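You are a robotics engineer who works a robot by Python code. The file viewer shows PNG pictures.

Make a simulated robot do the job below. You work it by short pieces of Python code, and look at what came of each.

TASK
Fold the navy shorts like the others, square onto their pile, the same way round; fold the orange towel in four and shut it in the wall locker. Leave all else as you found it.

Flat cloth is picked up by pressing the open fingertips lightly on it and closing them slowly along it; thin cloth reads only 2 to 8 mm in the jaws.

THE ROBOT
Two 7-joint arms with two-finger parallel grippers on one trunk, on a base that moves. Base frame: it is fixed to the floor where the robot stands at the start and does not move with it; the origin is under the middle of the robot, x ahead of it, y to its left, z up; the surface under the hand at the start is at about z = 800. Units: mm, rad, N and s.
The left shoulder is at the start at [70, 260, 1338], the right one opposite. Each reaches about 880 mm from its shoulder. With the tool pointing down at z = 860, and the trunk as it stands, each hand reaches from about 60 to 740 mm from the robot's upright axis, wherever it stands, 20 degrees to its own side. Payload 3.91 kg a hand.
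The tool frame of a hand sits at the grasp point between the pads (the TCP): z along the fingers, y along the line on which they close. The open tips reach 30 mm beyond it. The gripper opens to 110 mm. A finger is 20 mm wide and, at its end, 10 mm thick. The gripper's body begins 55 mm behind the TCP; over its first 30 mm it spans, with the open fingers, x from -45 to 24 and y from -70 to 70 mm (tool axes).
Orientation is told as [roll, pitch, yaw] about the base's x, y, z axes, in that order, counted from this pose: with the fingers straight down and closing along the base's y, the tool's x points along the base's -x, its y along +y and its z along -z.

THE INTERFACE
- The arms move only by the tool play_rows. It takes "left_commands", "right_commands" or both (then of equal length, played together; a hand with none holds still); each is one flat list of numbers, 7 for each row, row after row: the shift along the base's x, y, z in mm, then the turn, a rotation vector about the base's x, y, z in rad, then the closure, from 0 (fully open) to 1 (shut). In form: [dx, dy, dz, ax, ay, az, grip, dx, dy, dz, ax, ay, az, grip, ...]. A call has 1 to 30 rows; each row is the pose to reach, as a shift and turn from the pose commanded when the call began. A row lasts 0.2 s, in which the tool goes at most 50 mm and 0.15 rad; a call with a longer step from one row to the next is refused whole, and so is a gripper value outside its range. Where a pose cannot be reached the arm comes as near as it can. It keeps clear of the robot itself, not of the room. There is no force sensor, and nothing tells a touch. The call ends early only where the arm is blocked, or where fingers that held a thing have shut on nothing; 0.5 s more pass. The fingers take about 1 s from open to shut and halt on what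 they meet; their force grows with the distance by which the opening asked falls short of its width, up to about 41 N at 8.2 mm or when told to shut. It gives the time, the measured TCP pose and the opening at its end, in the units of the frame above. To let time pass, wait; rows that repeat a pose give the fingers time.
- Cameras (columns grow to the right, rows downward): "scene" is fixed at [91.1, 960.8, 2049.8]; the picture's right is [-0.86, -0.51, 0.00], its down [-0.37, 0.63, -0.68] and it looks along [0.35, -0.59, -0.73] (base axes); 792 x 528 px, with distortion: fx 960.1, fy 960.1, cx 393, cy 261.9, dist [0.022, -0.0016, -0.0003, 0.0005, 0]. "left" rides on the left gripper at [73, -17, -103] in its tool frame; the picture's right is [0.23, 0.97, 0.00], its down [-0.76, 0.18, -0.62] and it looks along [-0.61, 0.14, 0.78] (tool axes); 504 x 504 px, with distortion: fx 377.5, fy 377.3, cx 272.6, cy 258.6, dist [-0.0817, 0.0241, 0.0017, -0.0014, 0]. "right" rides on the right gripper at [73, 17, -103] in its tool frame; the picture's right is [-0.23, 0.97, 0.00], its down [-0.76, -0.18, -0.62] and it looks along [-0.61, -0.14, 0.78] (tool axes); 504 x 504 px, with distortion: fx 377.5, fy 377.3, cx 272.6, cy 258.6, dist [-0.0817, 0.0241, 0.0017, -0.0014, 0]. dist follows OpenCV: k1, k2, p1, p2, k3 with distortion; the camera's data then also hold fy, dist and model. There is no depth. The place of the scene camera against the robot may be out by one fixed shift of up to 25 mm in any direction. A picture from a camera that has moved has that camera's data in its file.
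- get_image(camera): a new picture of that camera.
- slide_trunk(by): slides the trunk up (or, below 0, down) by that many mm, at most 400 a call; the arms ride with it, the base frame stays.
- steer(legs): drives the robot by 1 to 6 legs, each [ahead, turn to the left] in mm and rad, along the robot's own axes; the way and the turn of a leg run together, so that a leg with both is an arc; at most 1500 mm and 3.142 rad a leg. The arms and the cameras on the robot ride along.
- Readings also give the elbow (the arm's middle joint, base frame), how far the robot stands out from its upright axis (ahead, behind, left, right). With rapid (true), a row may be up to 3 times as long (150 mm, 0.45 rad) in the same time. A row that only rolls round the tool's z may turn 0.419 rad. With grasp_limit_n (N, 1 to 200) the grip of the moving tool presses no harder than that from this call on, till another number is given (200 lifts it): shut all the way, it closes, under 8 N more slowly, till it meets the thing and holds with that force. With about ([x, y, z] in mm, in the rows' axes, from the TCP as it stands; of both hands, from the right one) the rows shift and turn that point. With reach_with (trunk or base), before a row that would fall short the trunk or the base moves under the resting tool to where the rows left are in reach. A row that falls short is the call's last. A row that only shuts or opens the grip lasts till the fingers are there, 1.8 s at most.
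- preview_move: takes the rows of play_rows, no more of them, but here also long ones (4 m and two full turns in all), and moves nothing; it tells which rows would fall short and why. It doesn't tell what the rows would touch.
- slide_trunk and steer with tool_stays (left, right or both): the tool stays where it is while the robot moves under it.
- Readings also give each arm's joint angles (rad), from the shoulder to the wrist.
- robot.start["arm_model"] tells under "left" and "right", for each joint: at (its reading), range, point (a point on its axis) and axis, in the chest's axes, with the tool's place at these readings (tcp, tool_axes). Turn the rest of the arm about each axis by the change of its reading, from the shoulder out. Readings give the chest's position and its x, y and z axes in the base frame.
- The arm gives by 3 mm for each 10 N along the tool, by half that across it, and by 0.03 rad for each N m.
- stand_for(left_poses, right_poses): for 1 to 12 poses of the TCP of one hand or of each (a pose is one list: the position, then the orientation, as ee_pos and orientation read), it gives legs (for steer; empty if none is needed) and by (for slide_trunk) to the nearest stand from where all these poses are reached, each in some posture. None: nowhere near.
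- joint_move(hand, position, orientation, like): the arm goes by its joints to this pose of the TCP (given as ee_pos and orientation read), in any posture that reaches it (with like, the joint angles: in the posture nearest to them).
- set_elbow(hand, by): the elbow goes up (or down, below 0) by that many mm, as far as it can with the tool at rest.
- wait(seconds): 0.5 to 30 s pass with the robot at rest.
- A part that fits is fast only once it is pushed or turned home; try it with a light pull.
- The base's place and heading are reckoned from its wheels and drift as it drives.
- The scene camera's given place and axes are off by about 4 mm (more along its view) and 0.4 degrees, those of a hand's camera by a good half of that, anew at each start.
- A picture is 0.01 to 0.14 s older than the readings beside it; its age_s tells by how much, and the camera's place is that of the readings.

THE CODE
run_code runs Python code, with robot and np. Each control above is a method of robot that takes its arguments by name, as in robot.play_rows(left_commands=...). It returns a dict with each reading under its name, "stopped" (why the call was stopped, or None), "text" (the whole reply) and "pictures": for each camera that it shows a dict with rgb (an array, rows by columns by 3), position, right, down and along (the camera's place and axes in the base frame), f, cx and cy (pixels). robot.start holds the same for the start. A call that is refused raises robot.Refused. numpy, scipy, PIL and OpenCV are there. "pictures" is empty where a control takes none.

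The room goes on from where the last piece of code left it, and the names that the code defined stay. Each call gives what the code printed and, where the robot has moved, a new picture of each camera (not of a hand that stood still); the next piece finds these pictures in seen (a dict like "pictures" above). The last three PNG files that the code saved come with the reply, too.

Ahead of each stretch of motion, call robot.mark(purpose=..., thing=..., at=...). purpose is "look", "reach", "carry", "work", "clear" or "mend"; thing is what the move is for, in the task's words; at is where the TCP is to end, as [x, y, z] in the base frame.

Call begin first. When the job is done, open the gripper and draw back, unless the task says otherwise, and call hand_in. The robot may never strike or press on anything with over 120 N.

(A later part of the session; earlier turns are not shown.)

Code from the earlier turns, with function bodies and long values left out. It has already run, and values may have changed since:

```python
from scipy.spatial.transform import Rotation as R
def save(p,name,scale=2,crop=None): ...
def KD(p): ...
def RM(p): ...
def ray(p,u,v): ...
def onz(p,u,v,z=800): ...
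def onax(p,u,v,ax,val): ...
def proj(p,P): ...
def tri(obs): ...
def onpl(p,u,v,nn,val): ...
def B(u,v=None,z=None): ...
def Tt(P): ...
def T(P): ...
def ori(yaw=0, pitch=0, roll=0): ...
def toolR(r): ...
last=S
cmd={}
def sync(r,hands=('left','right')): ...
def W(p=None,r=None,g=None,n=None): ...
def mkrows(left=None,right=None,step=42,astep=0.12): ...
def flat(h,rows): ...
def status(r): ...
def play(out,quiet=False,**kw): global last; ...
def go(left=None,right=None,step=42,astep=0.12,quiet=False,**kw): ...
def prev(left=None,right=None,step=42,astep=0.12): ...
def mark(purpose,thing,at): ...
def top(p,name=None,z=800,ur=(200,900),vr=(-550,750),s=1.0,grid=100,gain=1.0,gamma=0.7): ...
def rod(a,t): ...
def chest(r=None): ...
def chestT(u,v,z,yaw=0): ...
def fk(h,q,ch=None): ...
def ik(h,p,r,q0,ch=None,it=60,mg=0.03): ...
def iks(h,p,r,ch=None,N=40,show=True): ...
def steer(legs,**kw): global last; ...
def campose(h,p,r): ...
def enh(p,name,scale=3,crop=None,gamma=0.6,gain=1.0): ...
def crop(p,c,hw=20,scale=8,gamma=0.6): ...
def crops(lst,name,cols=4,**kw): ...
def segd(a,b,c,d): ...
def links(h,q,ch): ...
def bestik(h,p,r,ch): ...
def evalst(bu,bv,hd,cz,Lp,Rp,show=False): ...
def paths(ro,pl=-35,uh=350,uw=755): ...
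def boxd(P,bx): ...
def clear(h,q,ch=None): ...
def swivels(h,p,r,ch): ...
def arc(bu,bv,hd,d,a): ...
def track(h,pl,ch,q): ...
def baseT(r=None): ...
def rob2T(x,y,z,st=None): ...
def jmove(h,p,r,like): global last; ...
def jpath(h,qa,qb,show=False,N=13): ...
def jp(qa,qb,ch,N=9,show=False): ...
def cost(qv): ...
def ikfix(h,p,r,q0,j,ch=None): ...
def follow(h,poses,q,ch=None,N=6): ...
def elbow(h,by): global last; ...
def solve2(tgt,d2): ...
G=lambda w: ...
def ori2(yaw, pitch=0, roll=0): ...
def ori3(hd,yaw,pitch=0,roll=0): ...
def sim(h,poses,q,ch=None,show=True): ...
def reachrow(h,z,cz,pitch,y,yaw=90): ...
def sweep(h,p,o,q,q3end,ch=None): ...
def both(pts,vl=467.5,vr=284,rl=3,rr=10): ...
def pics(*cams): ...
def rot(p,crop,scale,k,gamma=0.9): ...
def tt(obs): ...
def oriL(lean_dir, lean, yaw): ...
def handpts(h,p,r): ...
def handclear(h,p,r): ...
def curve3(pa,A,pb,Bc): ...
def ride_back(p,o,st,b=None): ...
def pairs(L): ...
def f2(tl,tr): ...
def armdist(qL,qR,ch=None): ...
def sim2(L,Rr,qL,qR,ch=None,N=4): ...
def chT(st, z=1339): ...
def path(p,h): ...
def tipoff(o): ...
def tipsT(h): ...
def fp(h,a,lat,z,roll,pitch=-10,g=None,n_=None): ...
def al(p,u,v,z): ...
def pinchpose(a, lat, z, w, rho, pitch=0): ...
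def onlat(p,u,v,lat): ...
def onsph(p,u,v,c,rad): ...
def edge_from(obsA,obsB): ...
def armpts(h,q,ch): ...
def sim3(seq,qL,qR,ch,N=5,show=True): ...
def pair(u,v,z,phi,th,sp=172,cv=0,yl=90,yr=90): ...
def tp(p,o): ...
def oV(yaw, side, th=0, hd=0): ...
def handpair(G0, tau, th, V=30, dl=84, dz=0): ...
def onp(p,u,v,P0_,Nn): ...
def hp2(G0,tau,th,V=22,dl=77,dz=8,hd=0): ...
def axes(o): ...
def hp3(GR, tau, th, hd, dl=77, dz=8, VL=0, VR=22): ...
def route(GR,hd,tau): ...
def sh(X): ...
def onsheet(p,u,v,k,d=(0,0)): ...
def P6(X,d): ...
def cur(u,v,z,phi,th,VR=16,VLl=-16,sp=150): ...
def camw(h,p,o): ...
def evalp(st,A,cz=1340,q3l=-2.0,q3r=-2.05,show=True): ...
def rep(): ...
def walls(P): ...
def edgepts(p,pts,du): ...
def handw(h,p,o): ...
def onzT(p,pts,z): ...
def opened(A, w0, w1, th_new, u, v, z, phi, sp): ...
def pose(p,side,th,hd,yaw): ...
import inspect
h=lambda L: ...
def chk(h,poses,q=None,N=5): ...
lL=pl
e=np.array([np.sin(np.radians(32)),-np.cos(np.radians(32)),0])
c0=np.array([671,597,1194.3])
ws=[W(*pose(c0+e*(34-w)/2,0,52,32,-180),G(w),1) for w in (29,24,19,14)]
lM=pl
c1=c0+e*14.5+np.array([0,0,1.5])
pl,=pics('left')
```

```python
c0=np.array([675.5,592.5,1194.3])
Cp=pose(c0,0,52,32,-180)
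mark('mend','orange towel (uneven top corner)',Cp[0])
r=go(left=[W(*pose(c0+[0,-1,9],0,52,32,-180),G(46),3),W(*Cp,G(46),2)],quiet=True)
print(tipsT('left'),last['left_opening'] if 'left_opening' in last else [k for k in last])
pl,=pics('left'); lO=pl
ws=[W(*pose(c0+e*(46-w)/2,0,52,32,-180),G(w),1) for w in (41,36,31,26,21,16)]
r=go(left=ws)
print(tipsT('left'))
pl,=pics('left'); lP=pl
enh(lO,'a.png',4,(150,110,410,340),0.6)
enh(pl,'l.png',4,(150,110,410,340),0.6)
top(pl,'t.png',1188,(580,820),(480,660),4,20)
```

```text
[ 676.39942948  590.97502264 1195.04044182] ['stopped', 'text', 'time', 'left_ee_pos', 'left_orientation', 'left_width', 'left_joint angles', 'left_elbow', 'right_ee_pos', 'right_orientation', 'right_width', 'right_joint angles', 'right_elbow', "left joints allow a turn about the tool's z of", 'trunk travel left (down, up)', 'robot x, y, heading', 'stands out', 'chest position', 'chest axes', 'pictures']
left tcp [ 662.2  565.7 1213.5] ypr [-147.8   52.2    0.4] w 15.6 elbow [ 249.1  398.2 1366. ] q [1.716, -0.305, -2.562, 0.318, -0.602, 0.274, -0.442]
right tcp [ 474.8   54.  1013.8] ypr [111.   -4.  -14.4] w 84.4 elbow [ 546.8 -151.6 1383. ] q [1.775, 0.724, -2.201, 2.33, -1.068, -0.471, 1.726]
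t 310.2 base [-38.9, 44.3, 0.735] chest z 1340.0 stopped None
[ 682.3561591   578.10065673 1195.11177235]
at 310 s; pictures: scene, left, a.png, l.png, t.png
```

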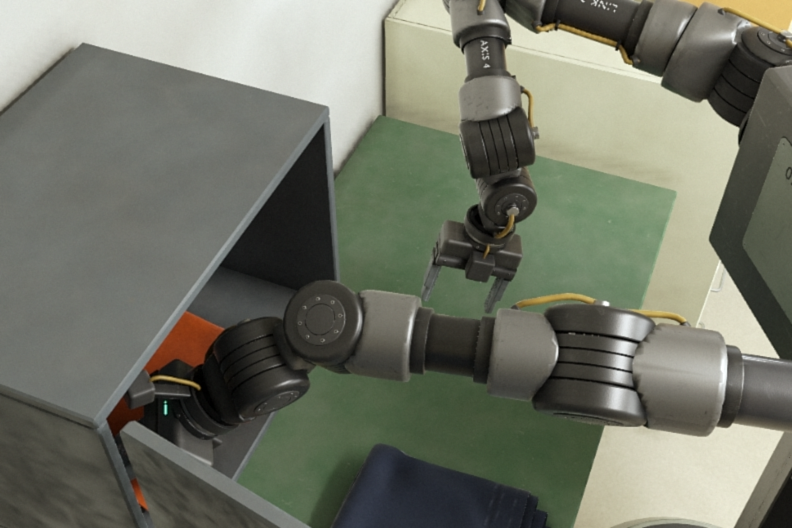

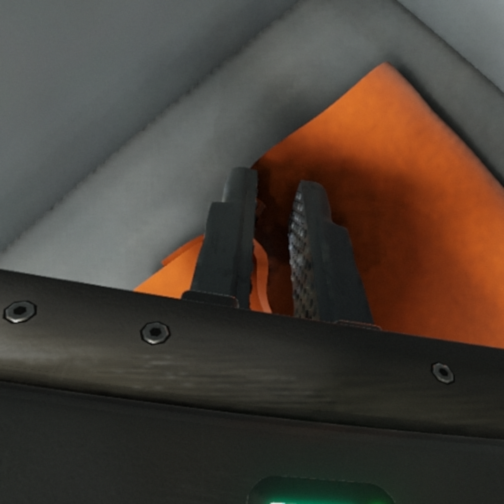

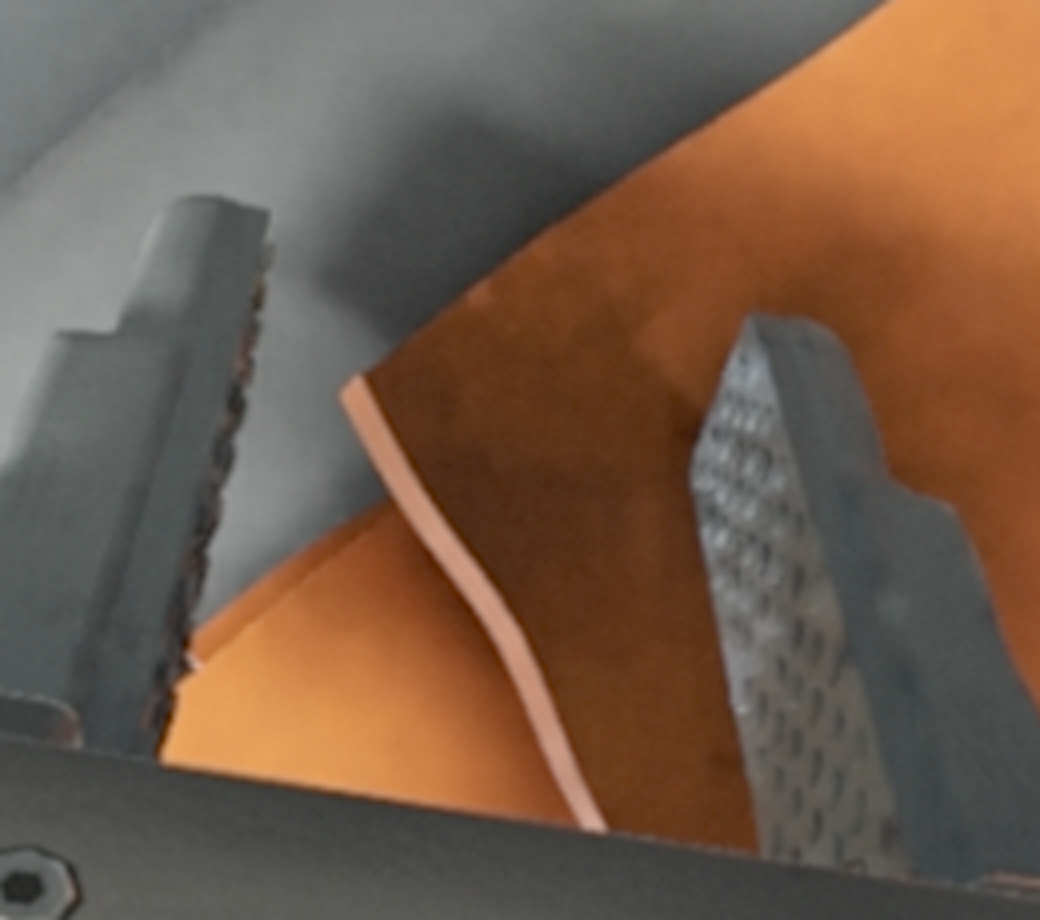

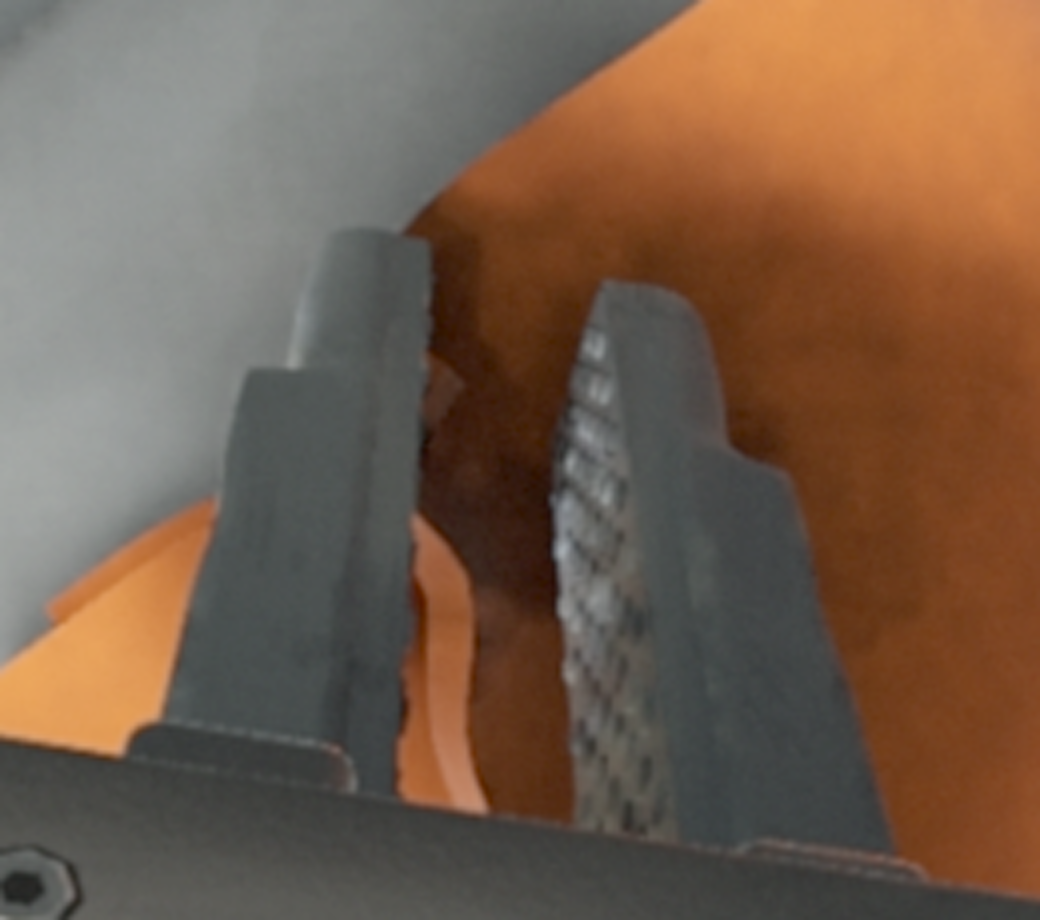

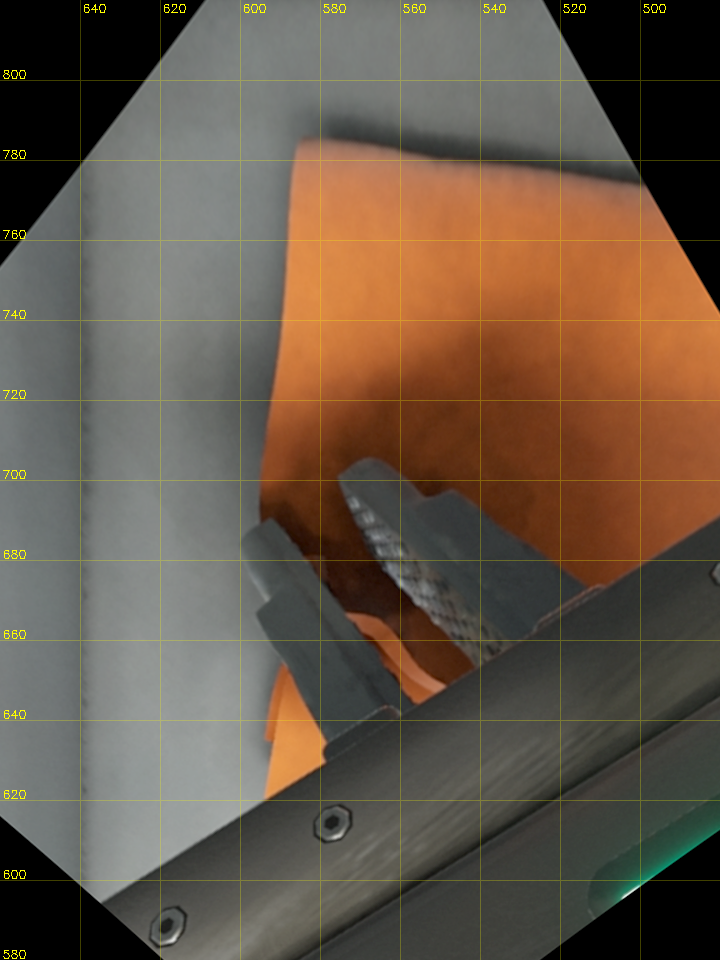

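```python
r=go(left=[W(None,None,1,1)])
print(tipsT('left'))
pl,=pics('left'); lQ=pl
enh(pl,'l.png',4,(150,110,410,340),0.6)
top(pl,'t.png',1188,(580,820),(480,660),4,20)
```

```text
left tcp [ 662.2  565.1 1213.6] ypr [-147.8   52.2    0.5] w 2.4 elbow [ 249.3  399.2 1367. ] q [1.719, -0.3, -2.548, 0.326, -0.606, 0.264, -0.449]
right tcp [ 474.8   53.7 1013.8] ypr [111.   -4.  -14.4] w 84.4 elbow [ 546.8 -151.6 1383. ] q [1.775, 0.724, -2.201, 2.328, -1.068, -0.471, 1.726]
t 311.5 base [-38.9, 44.3, 0.735] chest z 1339.9 stopped None
[ 682.41449354  577.54046972 1195.21206657]
at 311 s; pictures: scene, left, l.png, t.png
```

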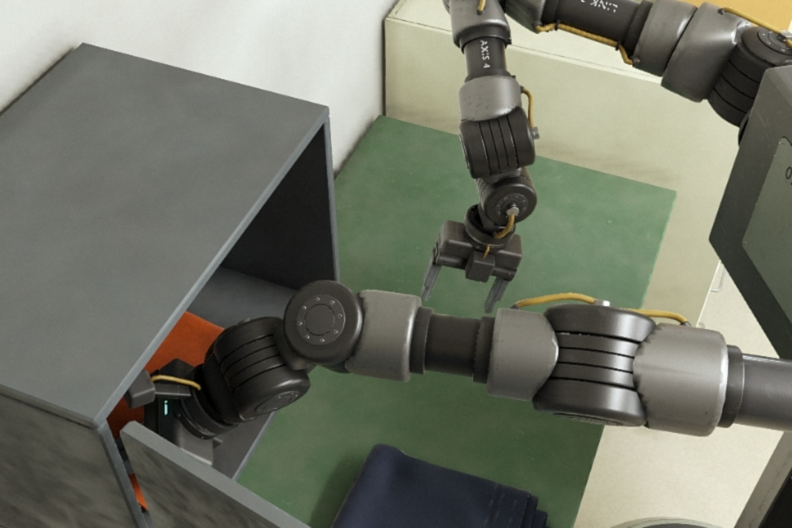

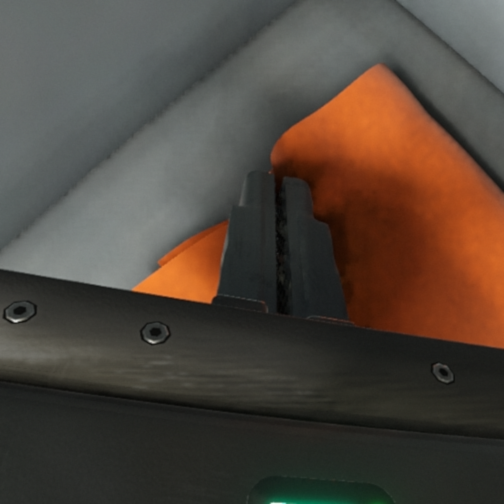

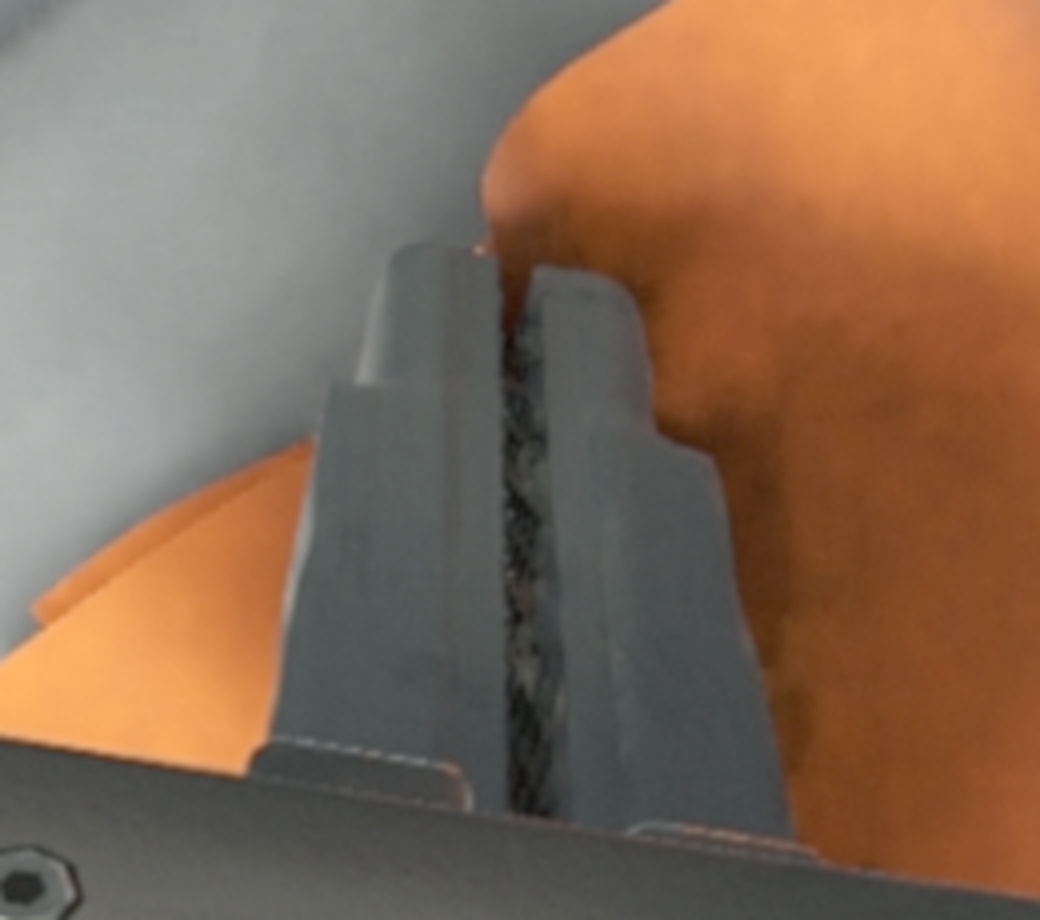

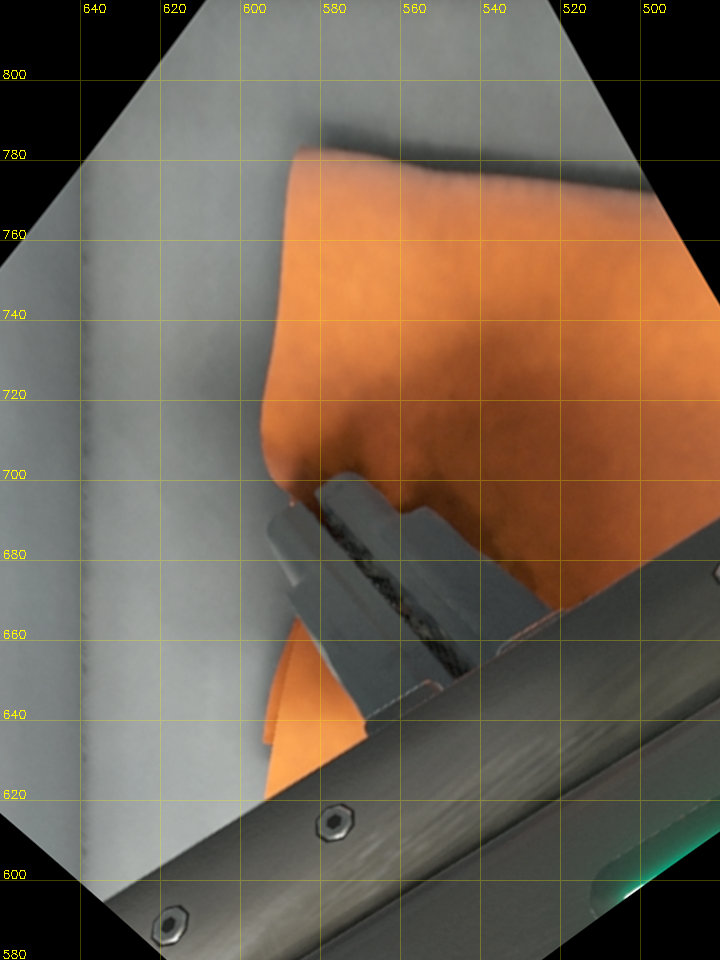

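```python
c1=c0+e*15
P2=pose(c1+[-24,-2,12],0,52,32,-180)
mark('work','orange towel (even the top layer)',P2[0])
r=go(left=[W(*pose(c1+[-3,1,9],0,52,32,-180),1,2),W(*P2,1,4)])
print(tipsT('left'))
pl,=pics('left'); lR=pl
enh(pl,'l.png',2,None,0.6)
top(pl,'t.png',1188,(580,820),(480,660),4,20)
```

```text
left tcp [ 639.3  564.8 1225.2] ypr [-147.7   52.2    0.5] w 2.4 elbow [ 226.8  453.  1404. ] q [1.782, -0.117, -2.042, 0.627, -0.785, -0.129, -0.735]
right tcp [ 474.7   54.1 1013.9] ypr [111.   -4.  -14.4] w 84.4 elbow [ 546.8 -151.6 1383. ] q [1.775, 0.724, -2.201, 2.33, -1.068, -0.471, 1.726]
t 313.0 base [-38.9, 44.3, 0.735] chest z 1339.5 stopped None
[ 659.49220986  577.18521359 1206.81206657]
at 313 s; pictures: scene, left, l.png, t.png
```

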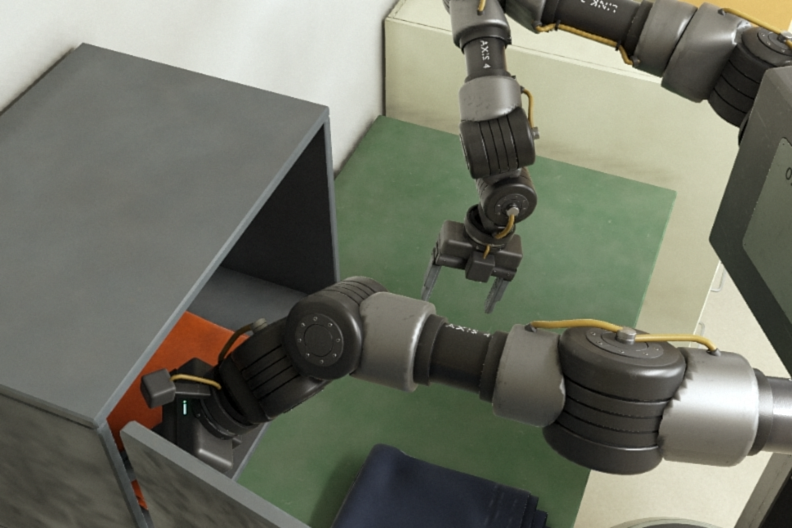

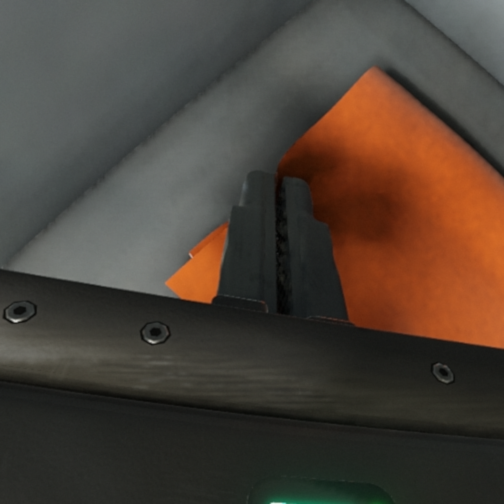

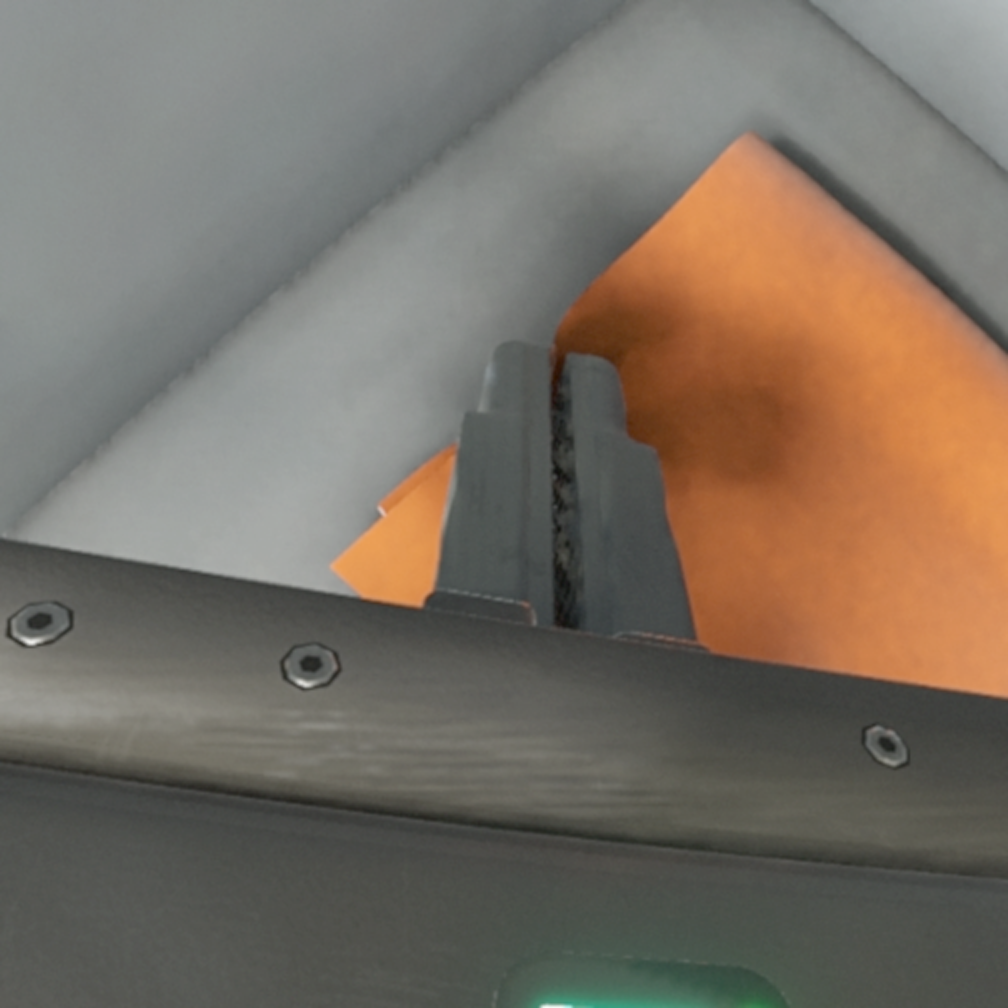

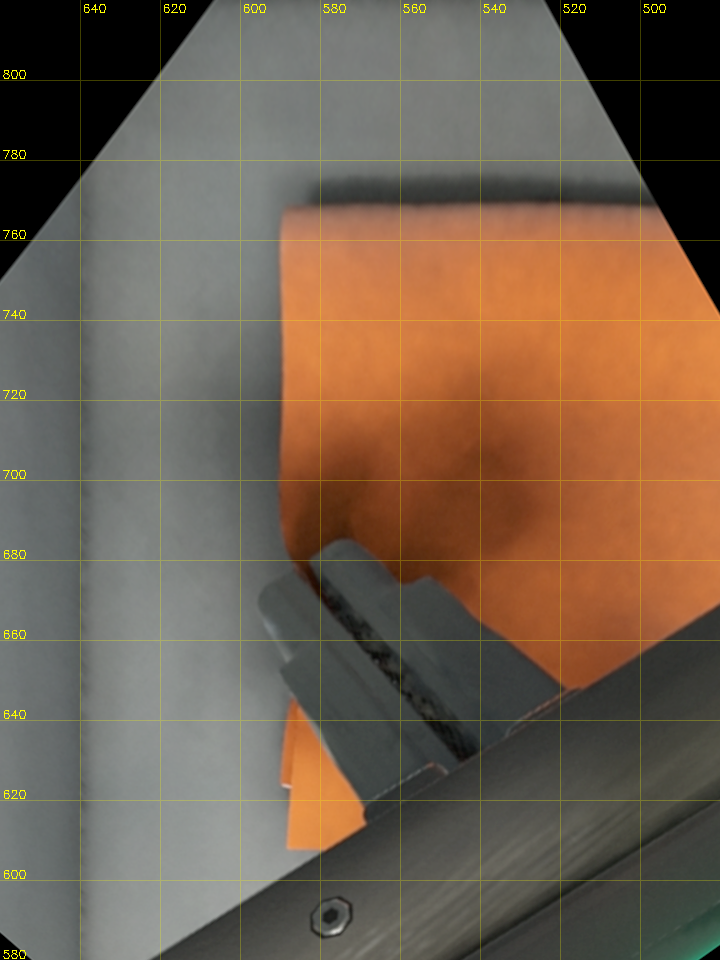

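```python
P3=c1+[-40,-2,8]
mark('work','orange towel (even the top layer)',pose(P3,0,52,32,-180)[0])
r=go(left=[W(*pose(P3,0,52,32,-180),1,4)])
print(tipsT('left'))
pl,=pics('left'); lS=pl
top(pl,'t.png',1188,(560,800),(480,660),4,20)
```

```text
left tcp [ 624.2  563.8 1221.6] ypr [-147.7   52.2    0.6] w 2.4 elbow [ 213.   476.2 1414. ] q [1.806, -0.044, -2.023, 0.798, -0.798, -0.209, -0.681]
right tcp [ 474.8   54.1 1013.8] ypr [111.   -4.  -14.4] w 84.4 elbow [ 546.8 -151.6 1383. ] q [1.777, 0.724, -2.201, 2.33, -1.068, -0.471, 1.726]
t 314.2 base [-38.9, 44.3, 0.735] chest z 1339.5 stopped None
[ 644.41543165  576.23075385 1203.21224126]
at 314 s; pictures: scene, left, t.png
```

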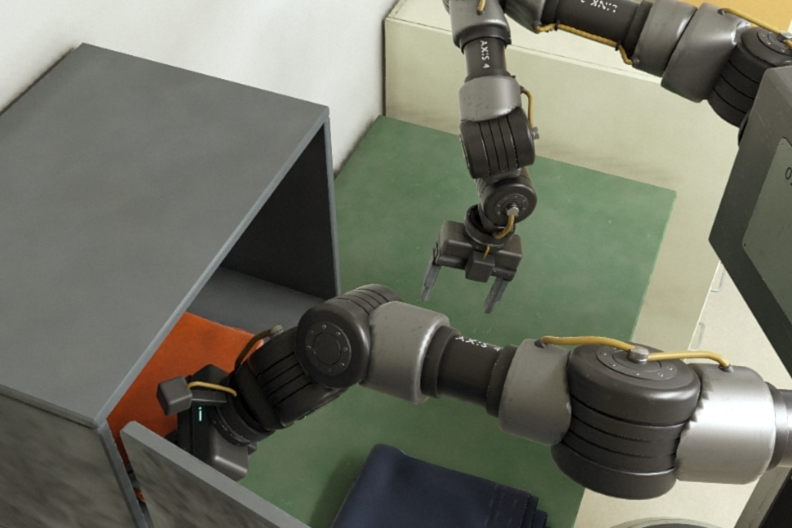

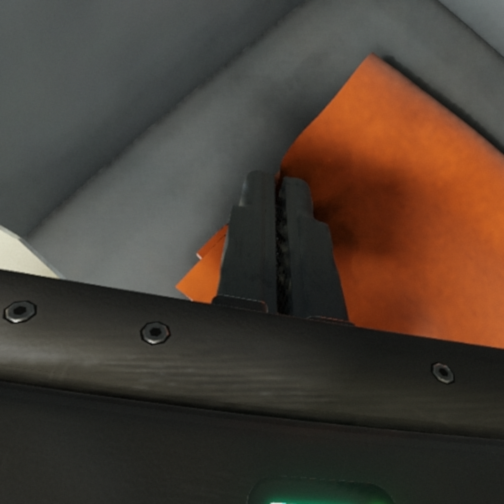

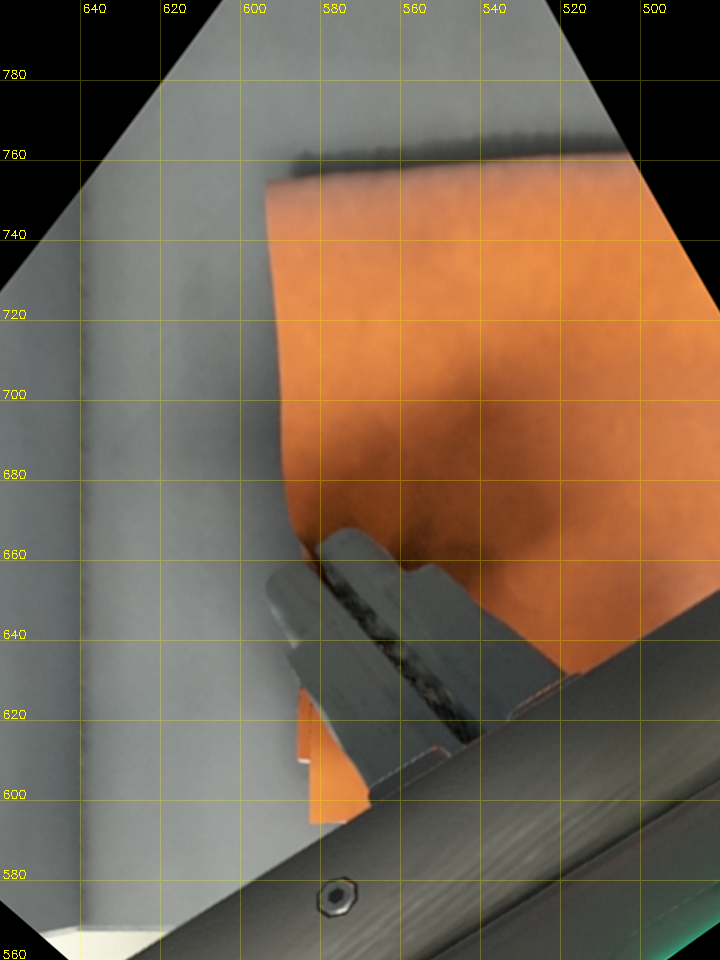

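```python
P4=P3+[-12,2,42]
mark('clear','orange towel',pose(P4,0,52,30,-180)[0])
r=go(left=[W(*pose(P3-e*5+[0,0,-1],0,52,32,-180),G(30),2),W(*pose(P3-e*8+[0,0,4],0,52,32,-180),G(55),2),W(*pose(P4,0,54,28,-180),G(55),3)])
rep()
ps,pl=pics('scene','left'); lT=pl
enh(pl,'l.png',2,None,0.6)
top(pl,'t.png',1186,(560,800),(440,660),4,20)
enh(ps,'s.png',4,(90,270,340,528),0.8)
```

```text
left tcp [ 611.2  567.1 1262.3] ypr [-1.522e+02  5.420e+01 -1.000e-01] w 55.2 elbow [ 189.7  502.9 1445. ] q [1.885, 0.051, -1.997, 0.96, -0.785, -0.229, -0.703]
right tcp [ 475.3   54.  1013.5] ypr [111.   -4.  -14.3] w 84.4 elbow [ 546.8 -151.6 1383. ] q [1.777, 0.724, -2.201, 2.33, -1.07, -0.471, 1.726]
t 316.2 base [-38.9, 44.3, 0.735] chest z 1339.5 stopped None
walls L [242, 136, 114, 174, 327] R [252, 621, 305, 252, 450] door 96 tips [ 633.  579. 1245.] [481.  59. 985.]
at 316 s; pictures: scene, left, l.png, t.png, s.png
```

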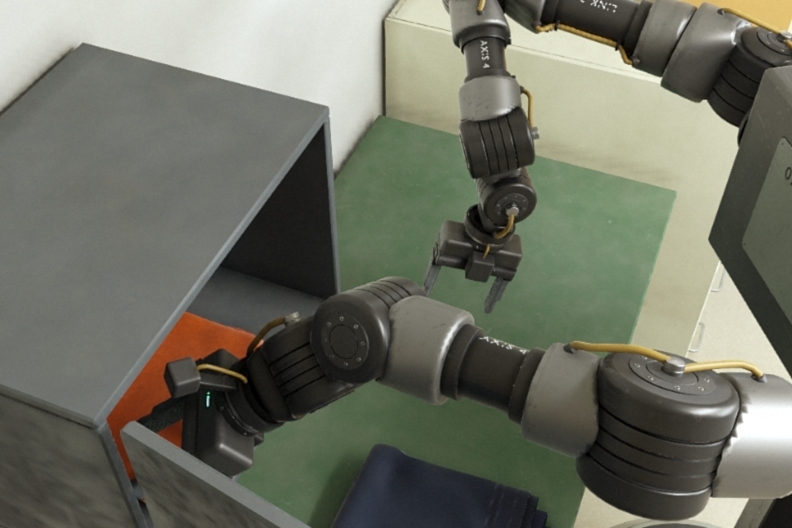

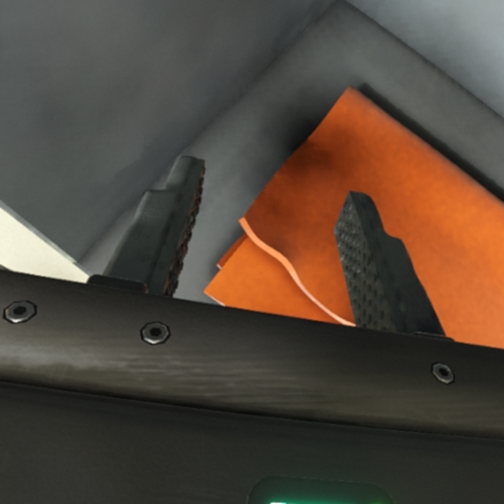

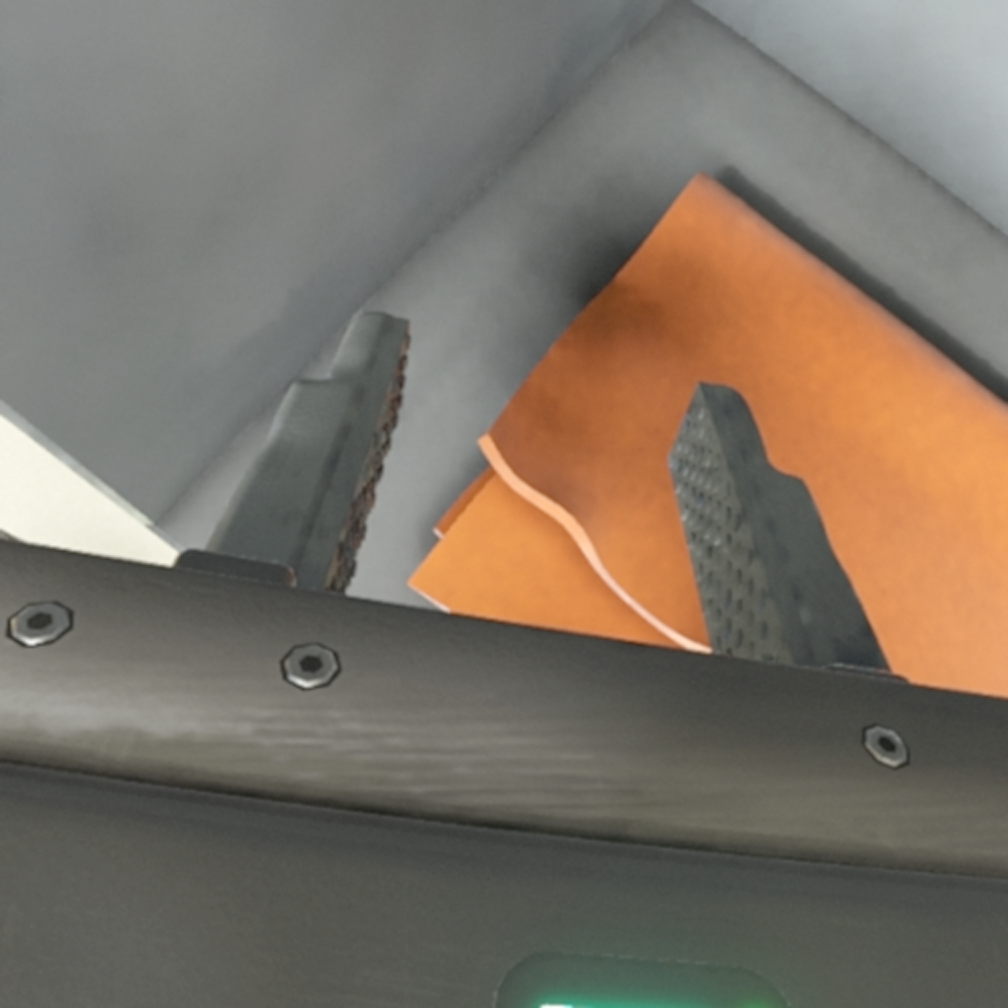

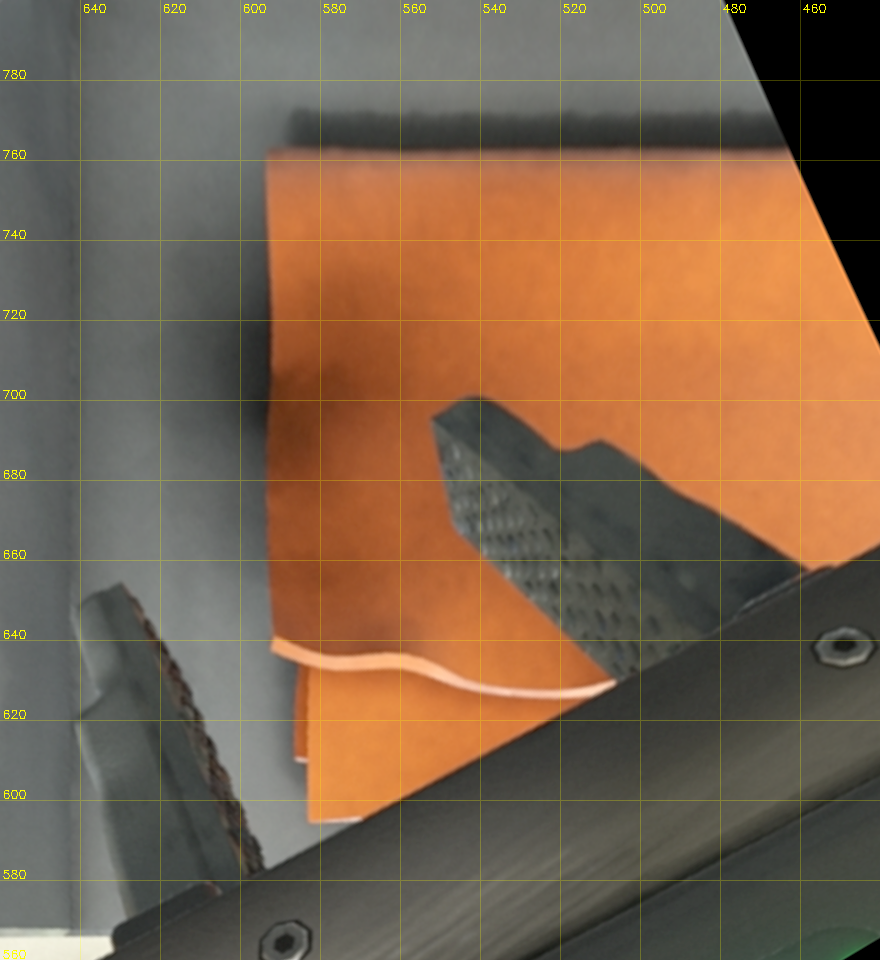

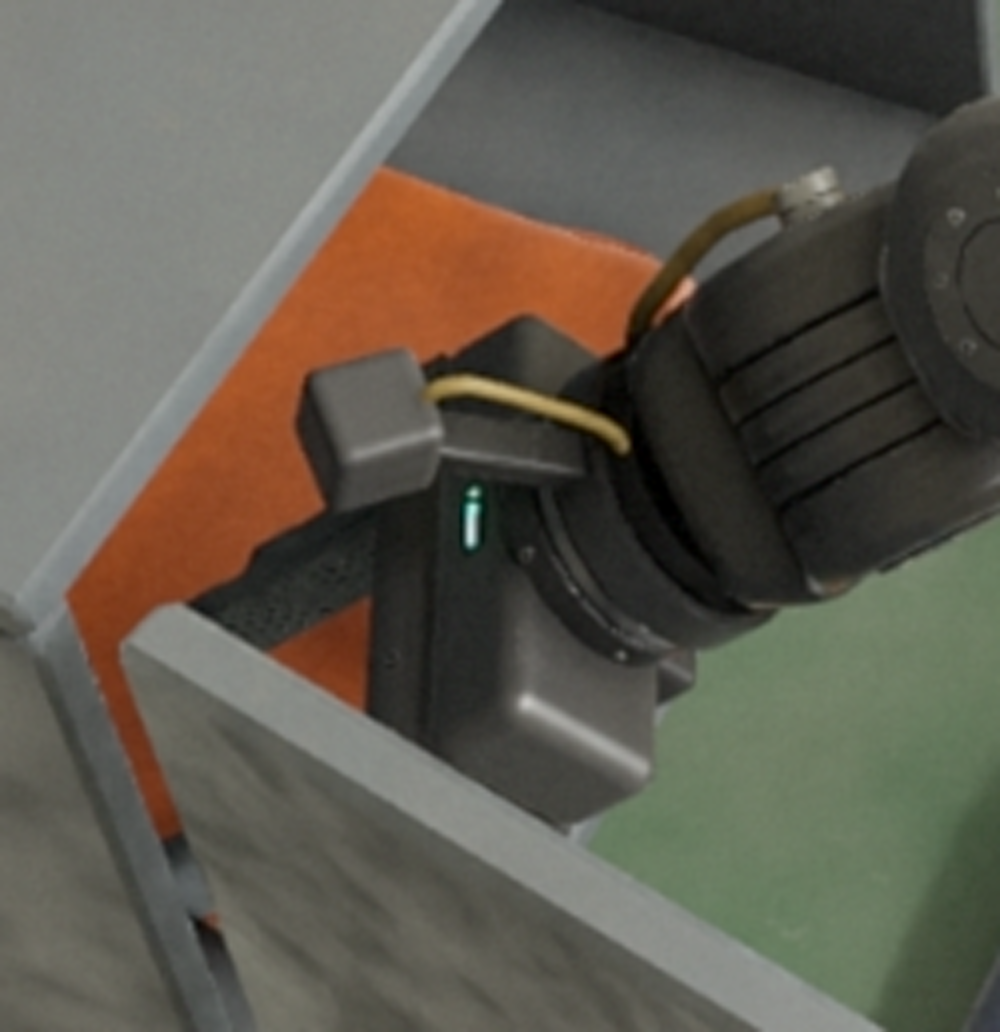

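```python
f=lambda L:[(90+a/4,270+b/4) for a,b in L]
print('door top, hinge end outer/inner',onzT(ps,f([(122,652),(158,606),(186,605)]),1460))
print('door top outer far',onzT(ps,f([(450,840),(750,1028)]),1460),'inner far',onzT(ps,f([(540,818),(880,1028)]),1460))
print('locker top corner',onzT(ps,f([(35,645),(68,598)]),1460), onzT(ps,[(329,107)],1460))
enh(ps,'s.png',10,(85,400,165,480),0.8)
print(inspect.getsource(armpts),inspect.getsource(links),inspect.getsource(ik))
print(robot.start['arm_model']['left']['range'], last['stands out'], last['trunk travel left (down, up)'])
q=np.array(last['left_joint angles']); print([ (np.round(Tt(a)),np.round(Tt(b))) for a,b in links('left',q,None)])
```

```text
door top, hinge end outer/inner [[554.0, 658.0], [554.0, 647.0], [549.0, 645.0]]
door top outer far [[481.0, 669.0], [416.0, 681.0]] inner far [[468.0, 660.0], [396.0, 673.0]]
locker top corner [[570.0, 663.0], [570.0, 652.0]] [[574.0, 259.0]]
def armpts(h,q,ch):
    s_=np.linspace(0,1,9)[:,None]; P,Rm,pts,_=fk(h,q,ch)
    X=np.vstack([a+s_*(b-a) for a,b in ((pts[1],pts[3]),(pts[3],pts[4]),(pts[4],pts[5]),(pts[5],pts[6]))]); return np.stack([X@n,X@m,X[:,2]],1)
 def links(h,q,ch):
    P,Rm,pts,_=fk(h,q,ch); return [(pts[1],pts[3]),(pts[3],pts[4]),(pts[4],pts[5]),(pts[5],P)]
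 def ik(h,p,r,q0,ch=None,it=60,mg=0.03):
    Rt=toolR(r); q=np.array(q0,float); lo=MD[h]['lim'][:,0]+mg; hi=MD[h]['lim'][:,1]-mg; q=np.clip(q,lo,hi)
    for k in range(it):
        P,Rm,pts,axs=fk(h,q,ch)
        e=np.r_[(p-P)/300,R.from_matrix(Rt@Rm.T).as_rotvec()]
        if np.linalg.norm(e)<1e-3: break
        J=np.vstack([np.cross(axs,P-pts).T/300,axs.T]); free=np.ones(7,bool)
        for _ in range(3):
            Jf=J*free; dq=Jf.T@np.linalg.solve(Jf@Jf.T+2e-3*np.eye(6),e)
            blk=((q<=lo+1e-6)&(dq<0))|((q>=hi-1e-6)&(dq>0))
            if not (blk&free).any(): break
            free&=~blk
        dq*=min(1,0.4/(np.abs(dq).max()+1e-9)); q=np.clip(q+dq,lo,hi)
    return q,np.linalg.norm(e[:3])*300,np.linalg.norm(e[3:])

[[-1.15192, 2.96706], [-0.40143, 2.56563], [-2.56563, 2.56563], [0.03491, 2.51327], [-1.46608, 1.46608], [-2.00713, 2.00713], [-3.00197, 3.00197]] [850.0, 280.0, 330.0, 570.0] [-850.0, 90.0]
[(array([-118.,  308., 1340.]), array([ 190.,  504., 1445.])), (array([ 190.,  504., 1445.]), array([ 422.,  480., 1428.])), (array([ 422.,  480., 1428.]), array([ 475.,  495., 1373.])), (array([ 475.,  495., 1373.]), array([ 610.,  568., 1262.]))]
at 316 s; pictures: s.png
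```

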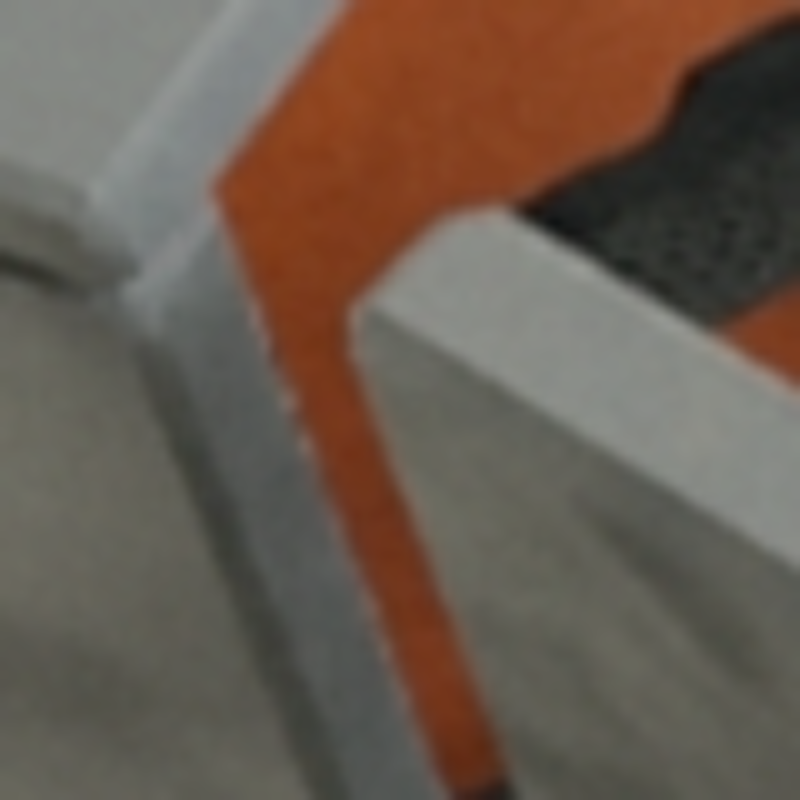

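```python
HG=np.array([546.,656.])
def dframe(phi):
    a=np.radians(270-phi); d=np.array([np.cos(a),np.sin(a)]); no=np.array([d[1],-d[0]])  # d: hinge->free end, no: outward normal
    return d,no
def doord(P,phi,L=402):
    d,no=dframe(phi); X=np.atleast_2d(P); s=(X[:,:2]-HG)@d; t=(X[:,:2]-HG)@no
    return round(boxd(np.stack([s,t,X[:,2]],1),(np.array([0,-18,1156.]),np.array([L,0,1462.]))).min())
def dpt(phi,r,off,z):
    d,no=dframe(phi); return np.r_[HG+r*d+off*no,z]
print(dframe(0),dframe(99.5))
def chk2(items,q=None,N=5,h='left'):
    q=np.array(last[h+'_joint angles']) if q is None else q
    p0,r0=Tt(cmd[h][0]),cmd[h][1]; ph0=items[0][1]
    for (p,o),ph in items:
        mn=None; er=0
        for s in np.linspace(0,1,N+1)[1:]:
            pp=p0+s*(p-p0); oo=R.from_rotvec(s*(o*r0.inv()).as_rotvec())*r0; f_=ph0+s*(ph-ph0)
            q,a,b=ik(h,B(pp),oo,q,None); er=max(er,a+200*b)
            AP=armpts(h,q,None)
            v=np.array([doord(AP,f_),doord(camw(h,pp,oo),f_),doord(handw(h,pp,oo),f_),doord(pp+tipoff(oo),f_),min(walls(AP)),min(walls(camw(h,pp,oo))),min(walls(handw(h,pp,oo)))]); mn=v if mn is None else np.minimum(mn,v)
        print(ph,np.round(p+tipoff(o)),np.round(q,2),round(er,1),'elb',np.round(AP[8]),'door arm/cam/hand/tip, locker',mn); p0,r0,ph0=p,o,ph
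    return q
out=[(pose((520,535,1275),0,52,15,-180),99.5),(pose((300,570,1260),0,38,10,-180),99.5),(pose((120,620,1240),0,30,5,-180),99.5),(pose((85,720,1240),0,32,-8,-180),99.5),(pose((110,790,1245),0,42,-28,-180),99.5),(pose(dpt(99.5,355,40,1250),0,50,-40,-180),99.5)]
hdv=lambda ph:-40*ph/99.5
push=[(pose(dpt(ph,355,9,1250),0,50+12*(1-ph/99.5),hdv(ph),-180),ph) for ph in (99.5,85,70,55,40,25,10,0)]
chk2(out+push)
```

```text
(array([-1.8369702e-16, -1.0000000e+00]), array([-1.0000000e+00,  1.8369702e-16])) (array([-0.9862856 ,  0.16504761]), array([0.16504761, 0.9862856 ]))
99.5 [ 520.  535. 1275.] [ 2.05  0.38 -1.93  1.62 -0.82 -0.29 -0.65] 0.1 elb [  90.  584. 1497.] door arm/cam/hand/tip, locker [132  62  41  88 124  30  54]
99.5 [ 300.  570. 1260.] [ 2.27  0.85 -1.95  2.14 -1.03 -0.05 -0.66] 0.0 elb [ -86.  648. 1505.] door arm/cam/hand/tip, locker [137  79  67 106 220 131 159]
99.5 [ 120.  620. 1240.] [ 2.5   1.33 -2.    2.31 -1.31  0.23 -1.02] 0.0 elb [-251.  653. 1428.] door arm/cam/hand/tip, locker [124  53  47  89 402 308 340]
99.5 [  85.  720. 1240.] [ 2.49  1.42 -2.05  1.85 -1.4   0.4  -1.78] 0.0 elb [-273.  650. 1397.] door arm/cam/hand/tip, locker [133  34  59  53 535 439 476]
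99.5 [ 110.  790. 1245.] [ 2.31  1.19 -2.2   1.21 -1.32  0.86 -2.51] 0.2 elb [-199.  666. 1436.] door arm/cam/hand/tip, locker [153  59  96  60 573 478 505]
99.5 [ 202.  754. 1250.] [ 2.11  1.01 -2.14  1.1  -1.13  1.09 -2.52] 0.0 elb [-123.  674. 1439.] door arm/cam/hand/tip, locker [121  67  30  40 493 405 403]
99.5 [ 197.  723. 1250.] [ 2.1   1.12 -2.    1.3  -1.12  0.96 -2.4 ] 0.3 elb [-158.  676. 1425.] door arm/cam/hand/tip, locker [ 96  36  24   9 487 400 396]
85 [ 192.  634. 1250.] [ 2.04  1.34 -1.79  1.85 -0.93  0.65 -1.92] 0.0 elb [-231.  667. 1386.] door arm/cam/hand/tip, locker [ 97  37  23   9 483 396 389]
70 [ 209.  543. 1250.] [ 2.01  1.37 -1.74  2.22 -0.76  0.33 -1.53] 0.0 elb [-239.  666. 1381.] door arm/cam/hand/tip, locker [107  44  27   9 474 391 378]
55 [ 250.  460. 1250.] [ 1.99  1.18 -1.73  2.45 -0.68 -0.06 -1.18] 0.0 elb [-173.  678. 1406.] door arm/cam/hand/tip, locker [117  52  32   9 452 361 364]
40 [ 311.  390. 1250.] [ 2.46  0.59 -2.54  2.48 -0.04 -0.47 -0.96] 2.8 elb [ -41.  595. 1576.] door arm/cam/hand/tip, locker [128  60  40   9 400 311 322]
25 [ 388.  338. 1250.] [ 2.44  0.21 -2.45  2.35 -0.08 -0.66 -0.58] 0.0 elb [  65.  503. 1609.] door arm/cam/hand/tip, locker [138  67  49   9 329 245 247]
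10 [ 475.  308. 1250.] [ 2.42 -0.06 -2.41  2.09 -0.21 -0.64 -0.26] 0.0 elb [ 128.  419. 1606.] door arm/cam/hand/tip, locker [147  73  59   9 238 164 156]
0 [ 537.  301. 1250.] [ 2.36 -0.18 -2.4   1.87 -0.29 -0.56 -0.16] 0.4 elb [ 159.  387. 1586.] door arm/cam/hand/tip, locker [153  77  68   9 176 105  92]
at 316 s; pictures: none, as the robot has not moved
```

```python
ws=[W(*pose((525,532,1272),0,52,16,-180),G(40)),W(*pose((300,560,1260),0,40,10,-180),1),W(*pose((105,615,1240),0,32,5,-180),1)]
r=prev(left=ws)
if 'every row' in r['text']:
    mark('reach','wall locker door',pose((105,615,1240),0,32,5,-180)[0])
    r=go(left=ws); rep()
    ps,pl=pics('scene','left'); lU=pl; sU=ps
    enh(pl,'l.png',2,None,0.7); enh(ps,'s.png',2,None,0.8)
    top(ps,'t.png',1186,(540,800),(250,660),2.5,20)
```

```text
14 rows; every row is in reach
left tcp [  89.   612.2 1265.3] ypr [-175.    32.1    0.2] w 0.0 elbow [-267.8  650.5 1407. ] q [2.473, 1.396, -1.901, 2.368, -1.349, 0.239, -1.009]
right tcp [ 474.1   54.4 1014.2] ypr [111.   -3.9 -14.4] w 84.4 elbow [ 546.8 -151.6 1383. ] q [1.777, 0.724, -2.199, 2.33, -1.07, -0.469, 1.728]
t 319.4 base [-38.9, 44.3, 0.735] chest z 1339.1 stopped None
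walls L [642, 549, 551, 585, 823] R [252, 620, 305, 252, 451] door 128 tips [ 105.  613. 1240.] [480.  59. 985.]
at 319 s; pictures: scene, left, l.png, s.png, t.png
```

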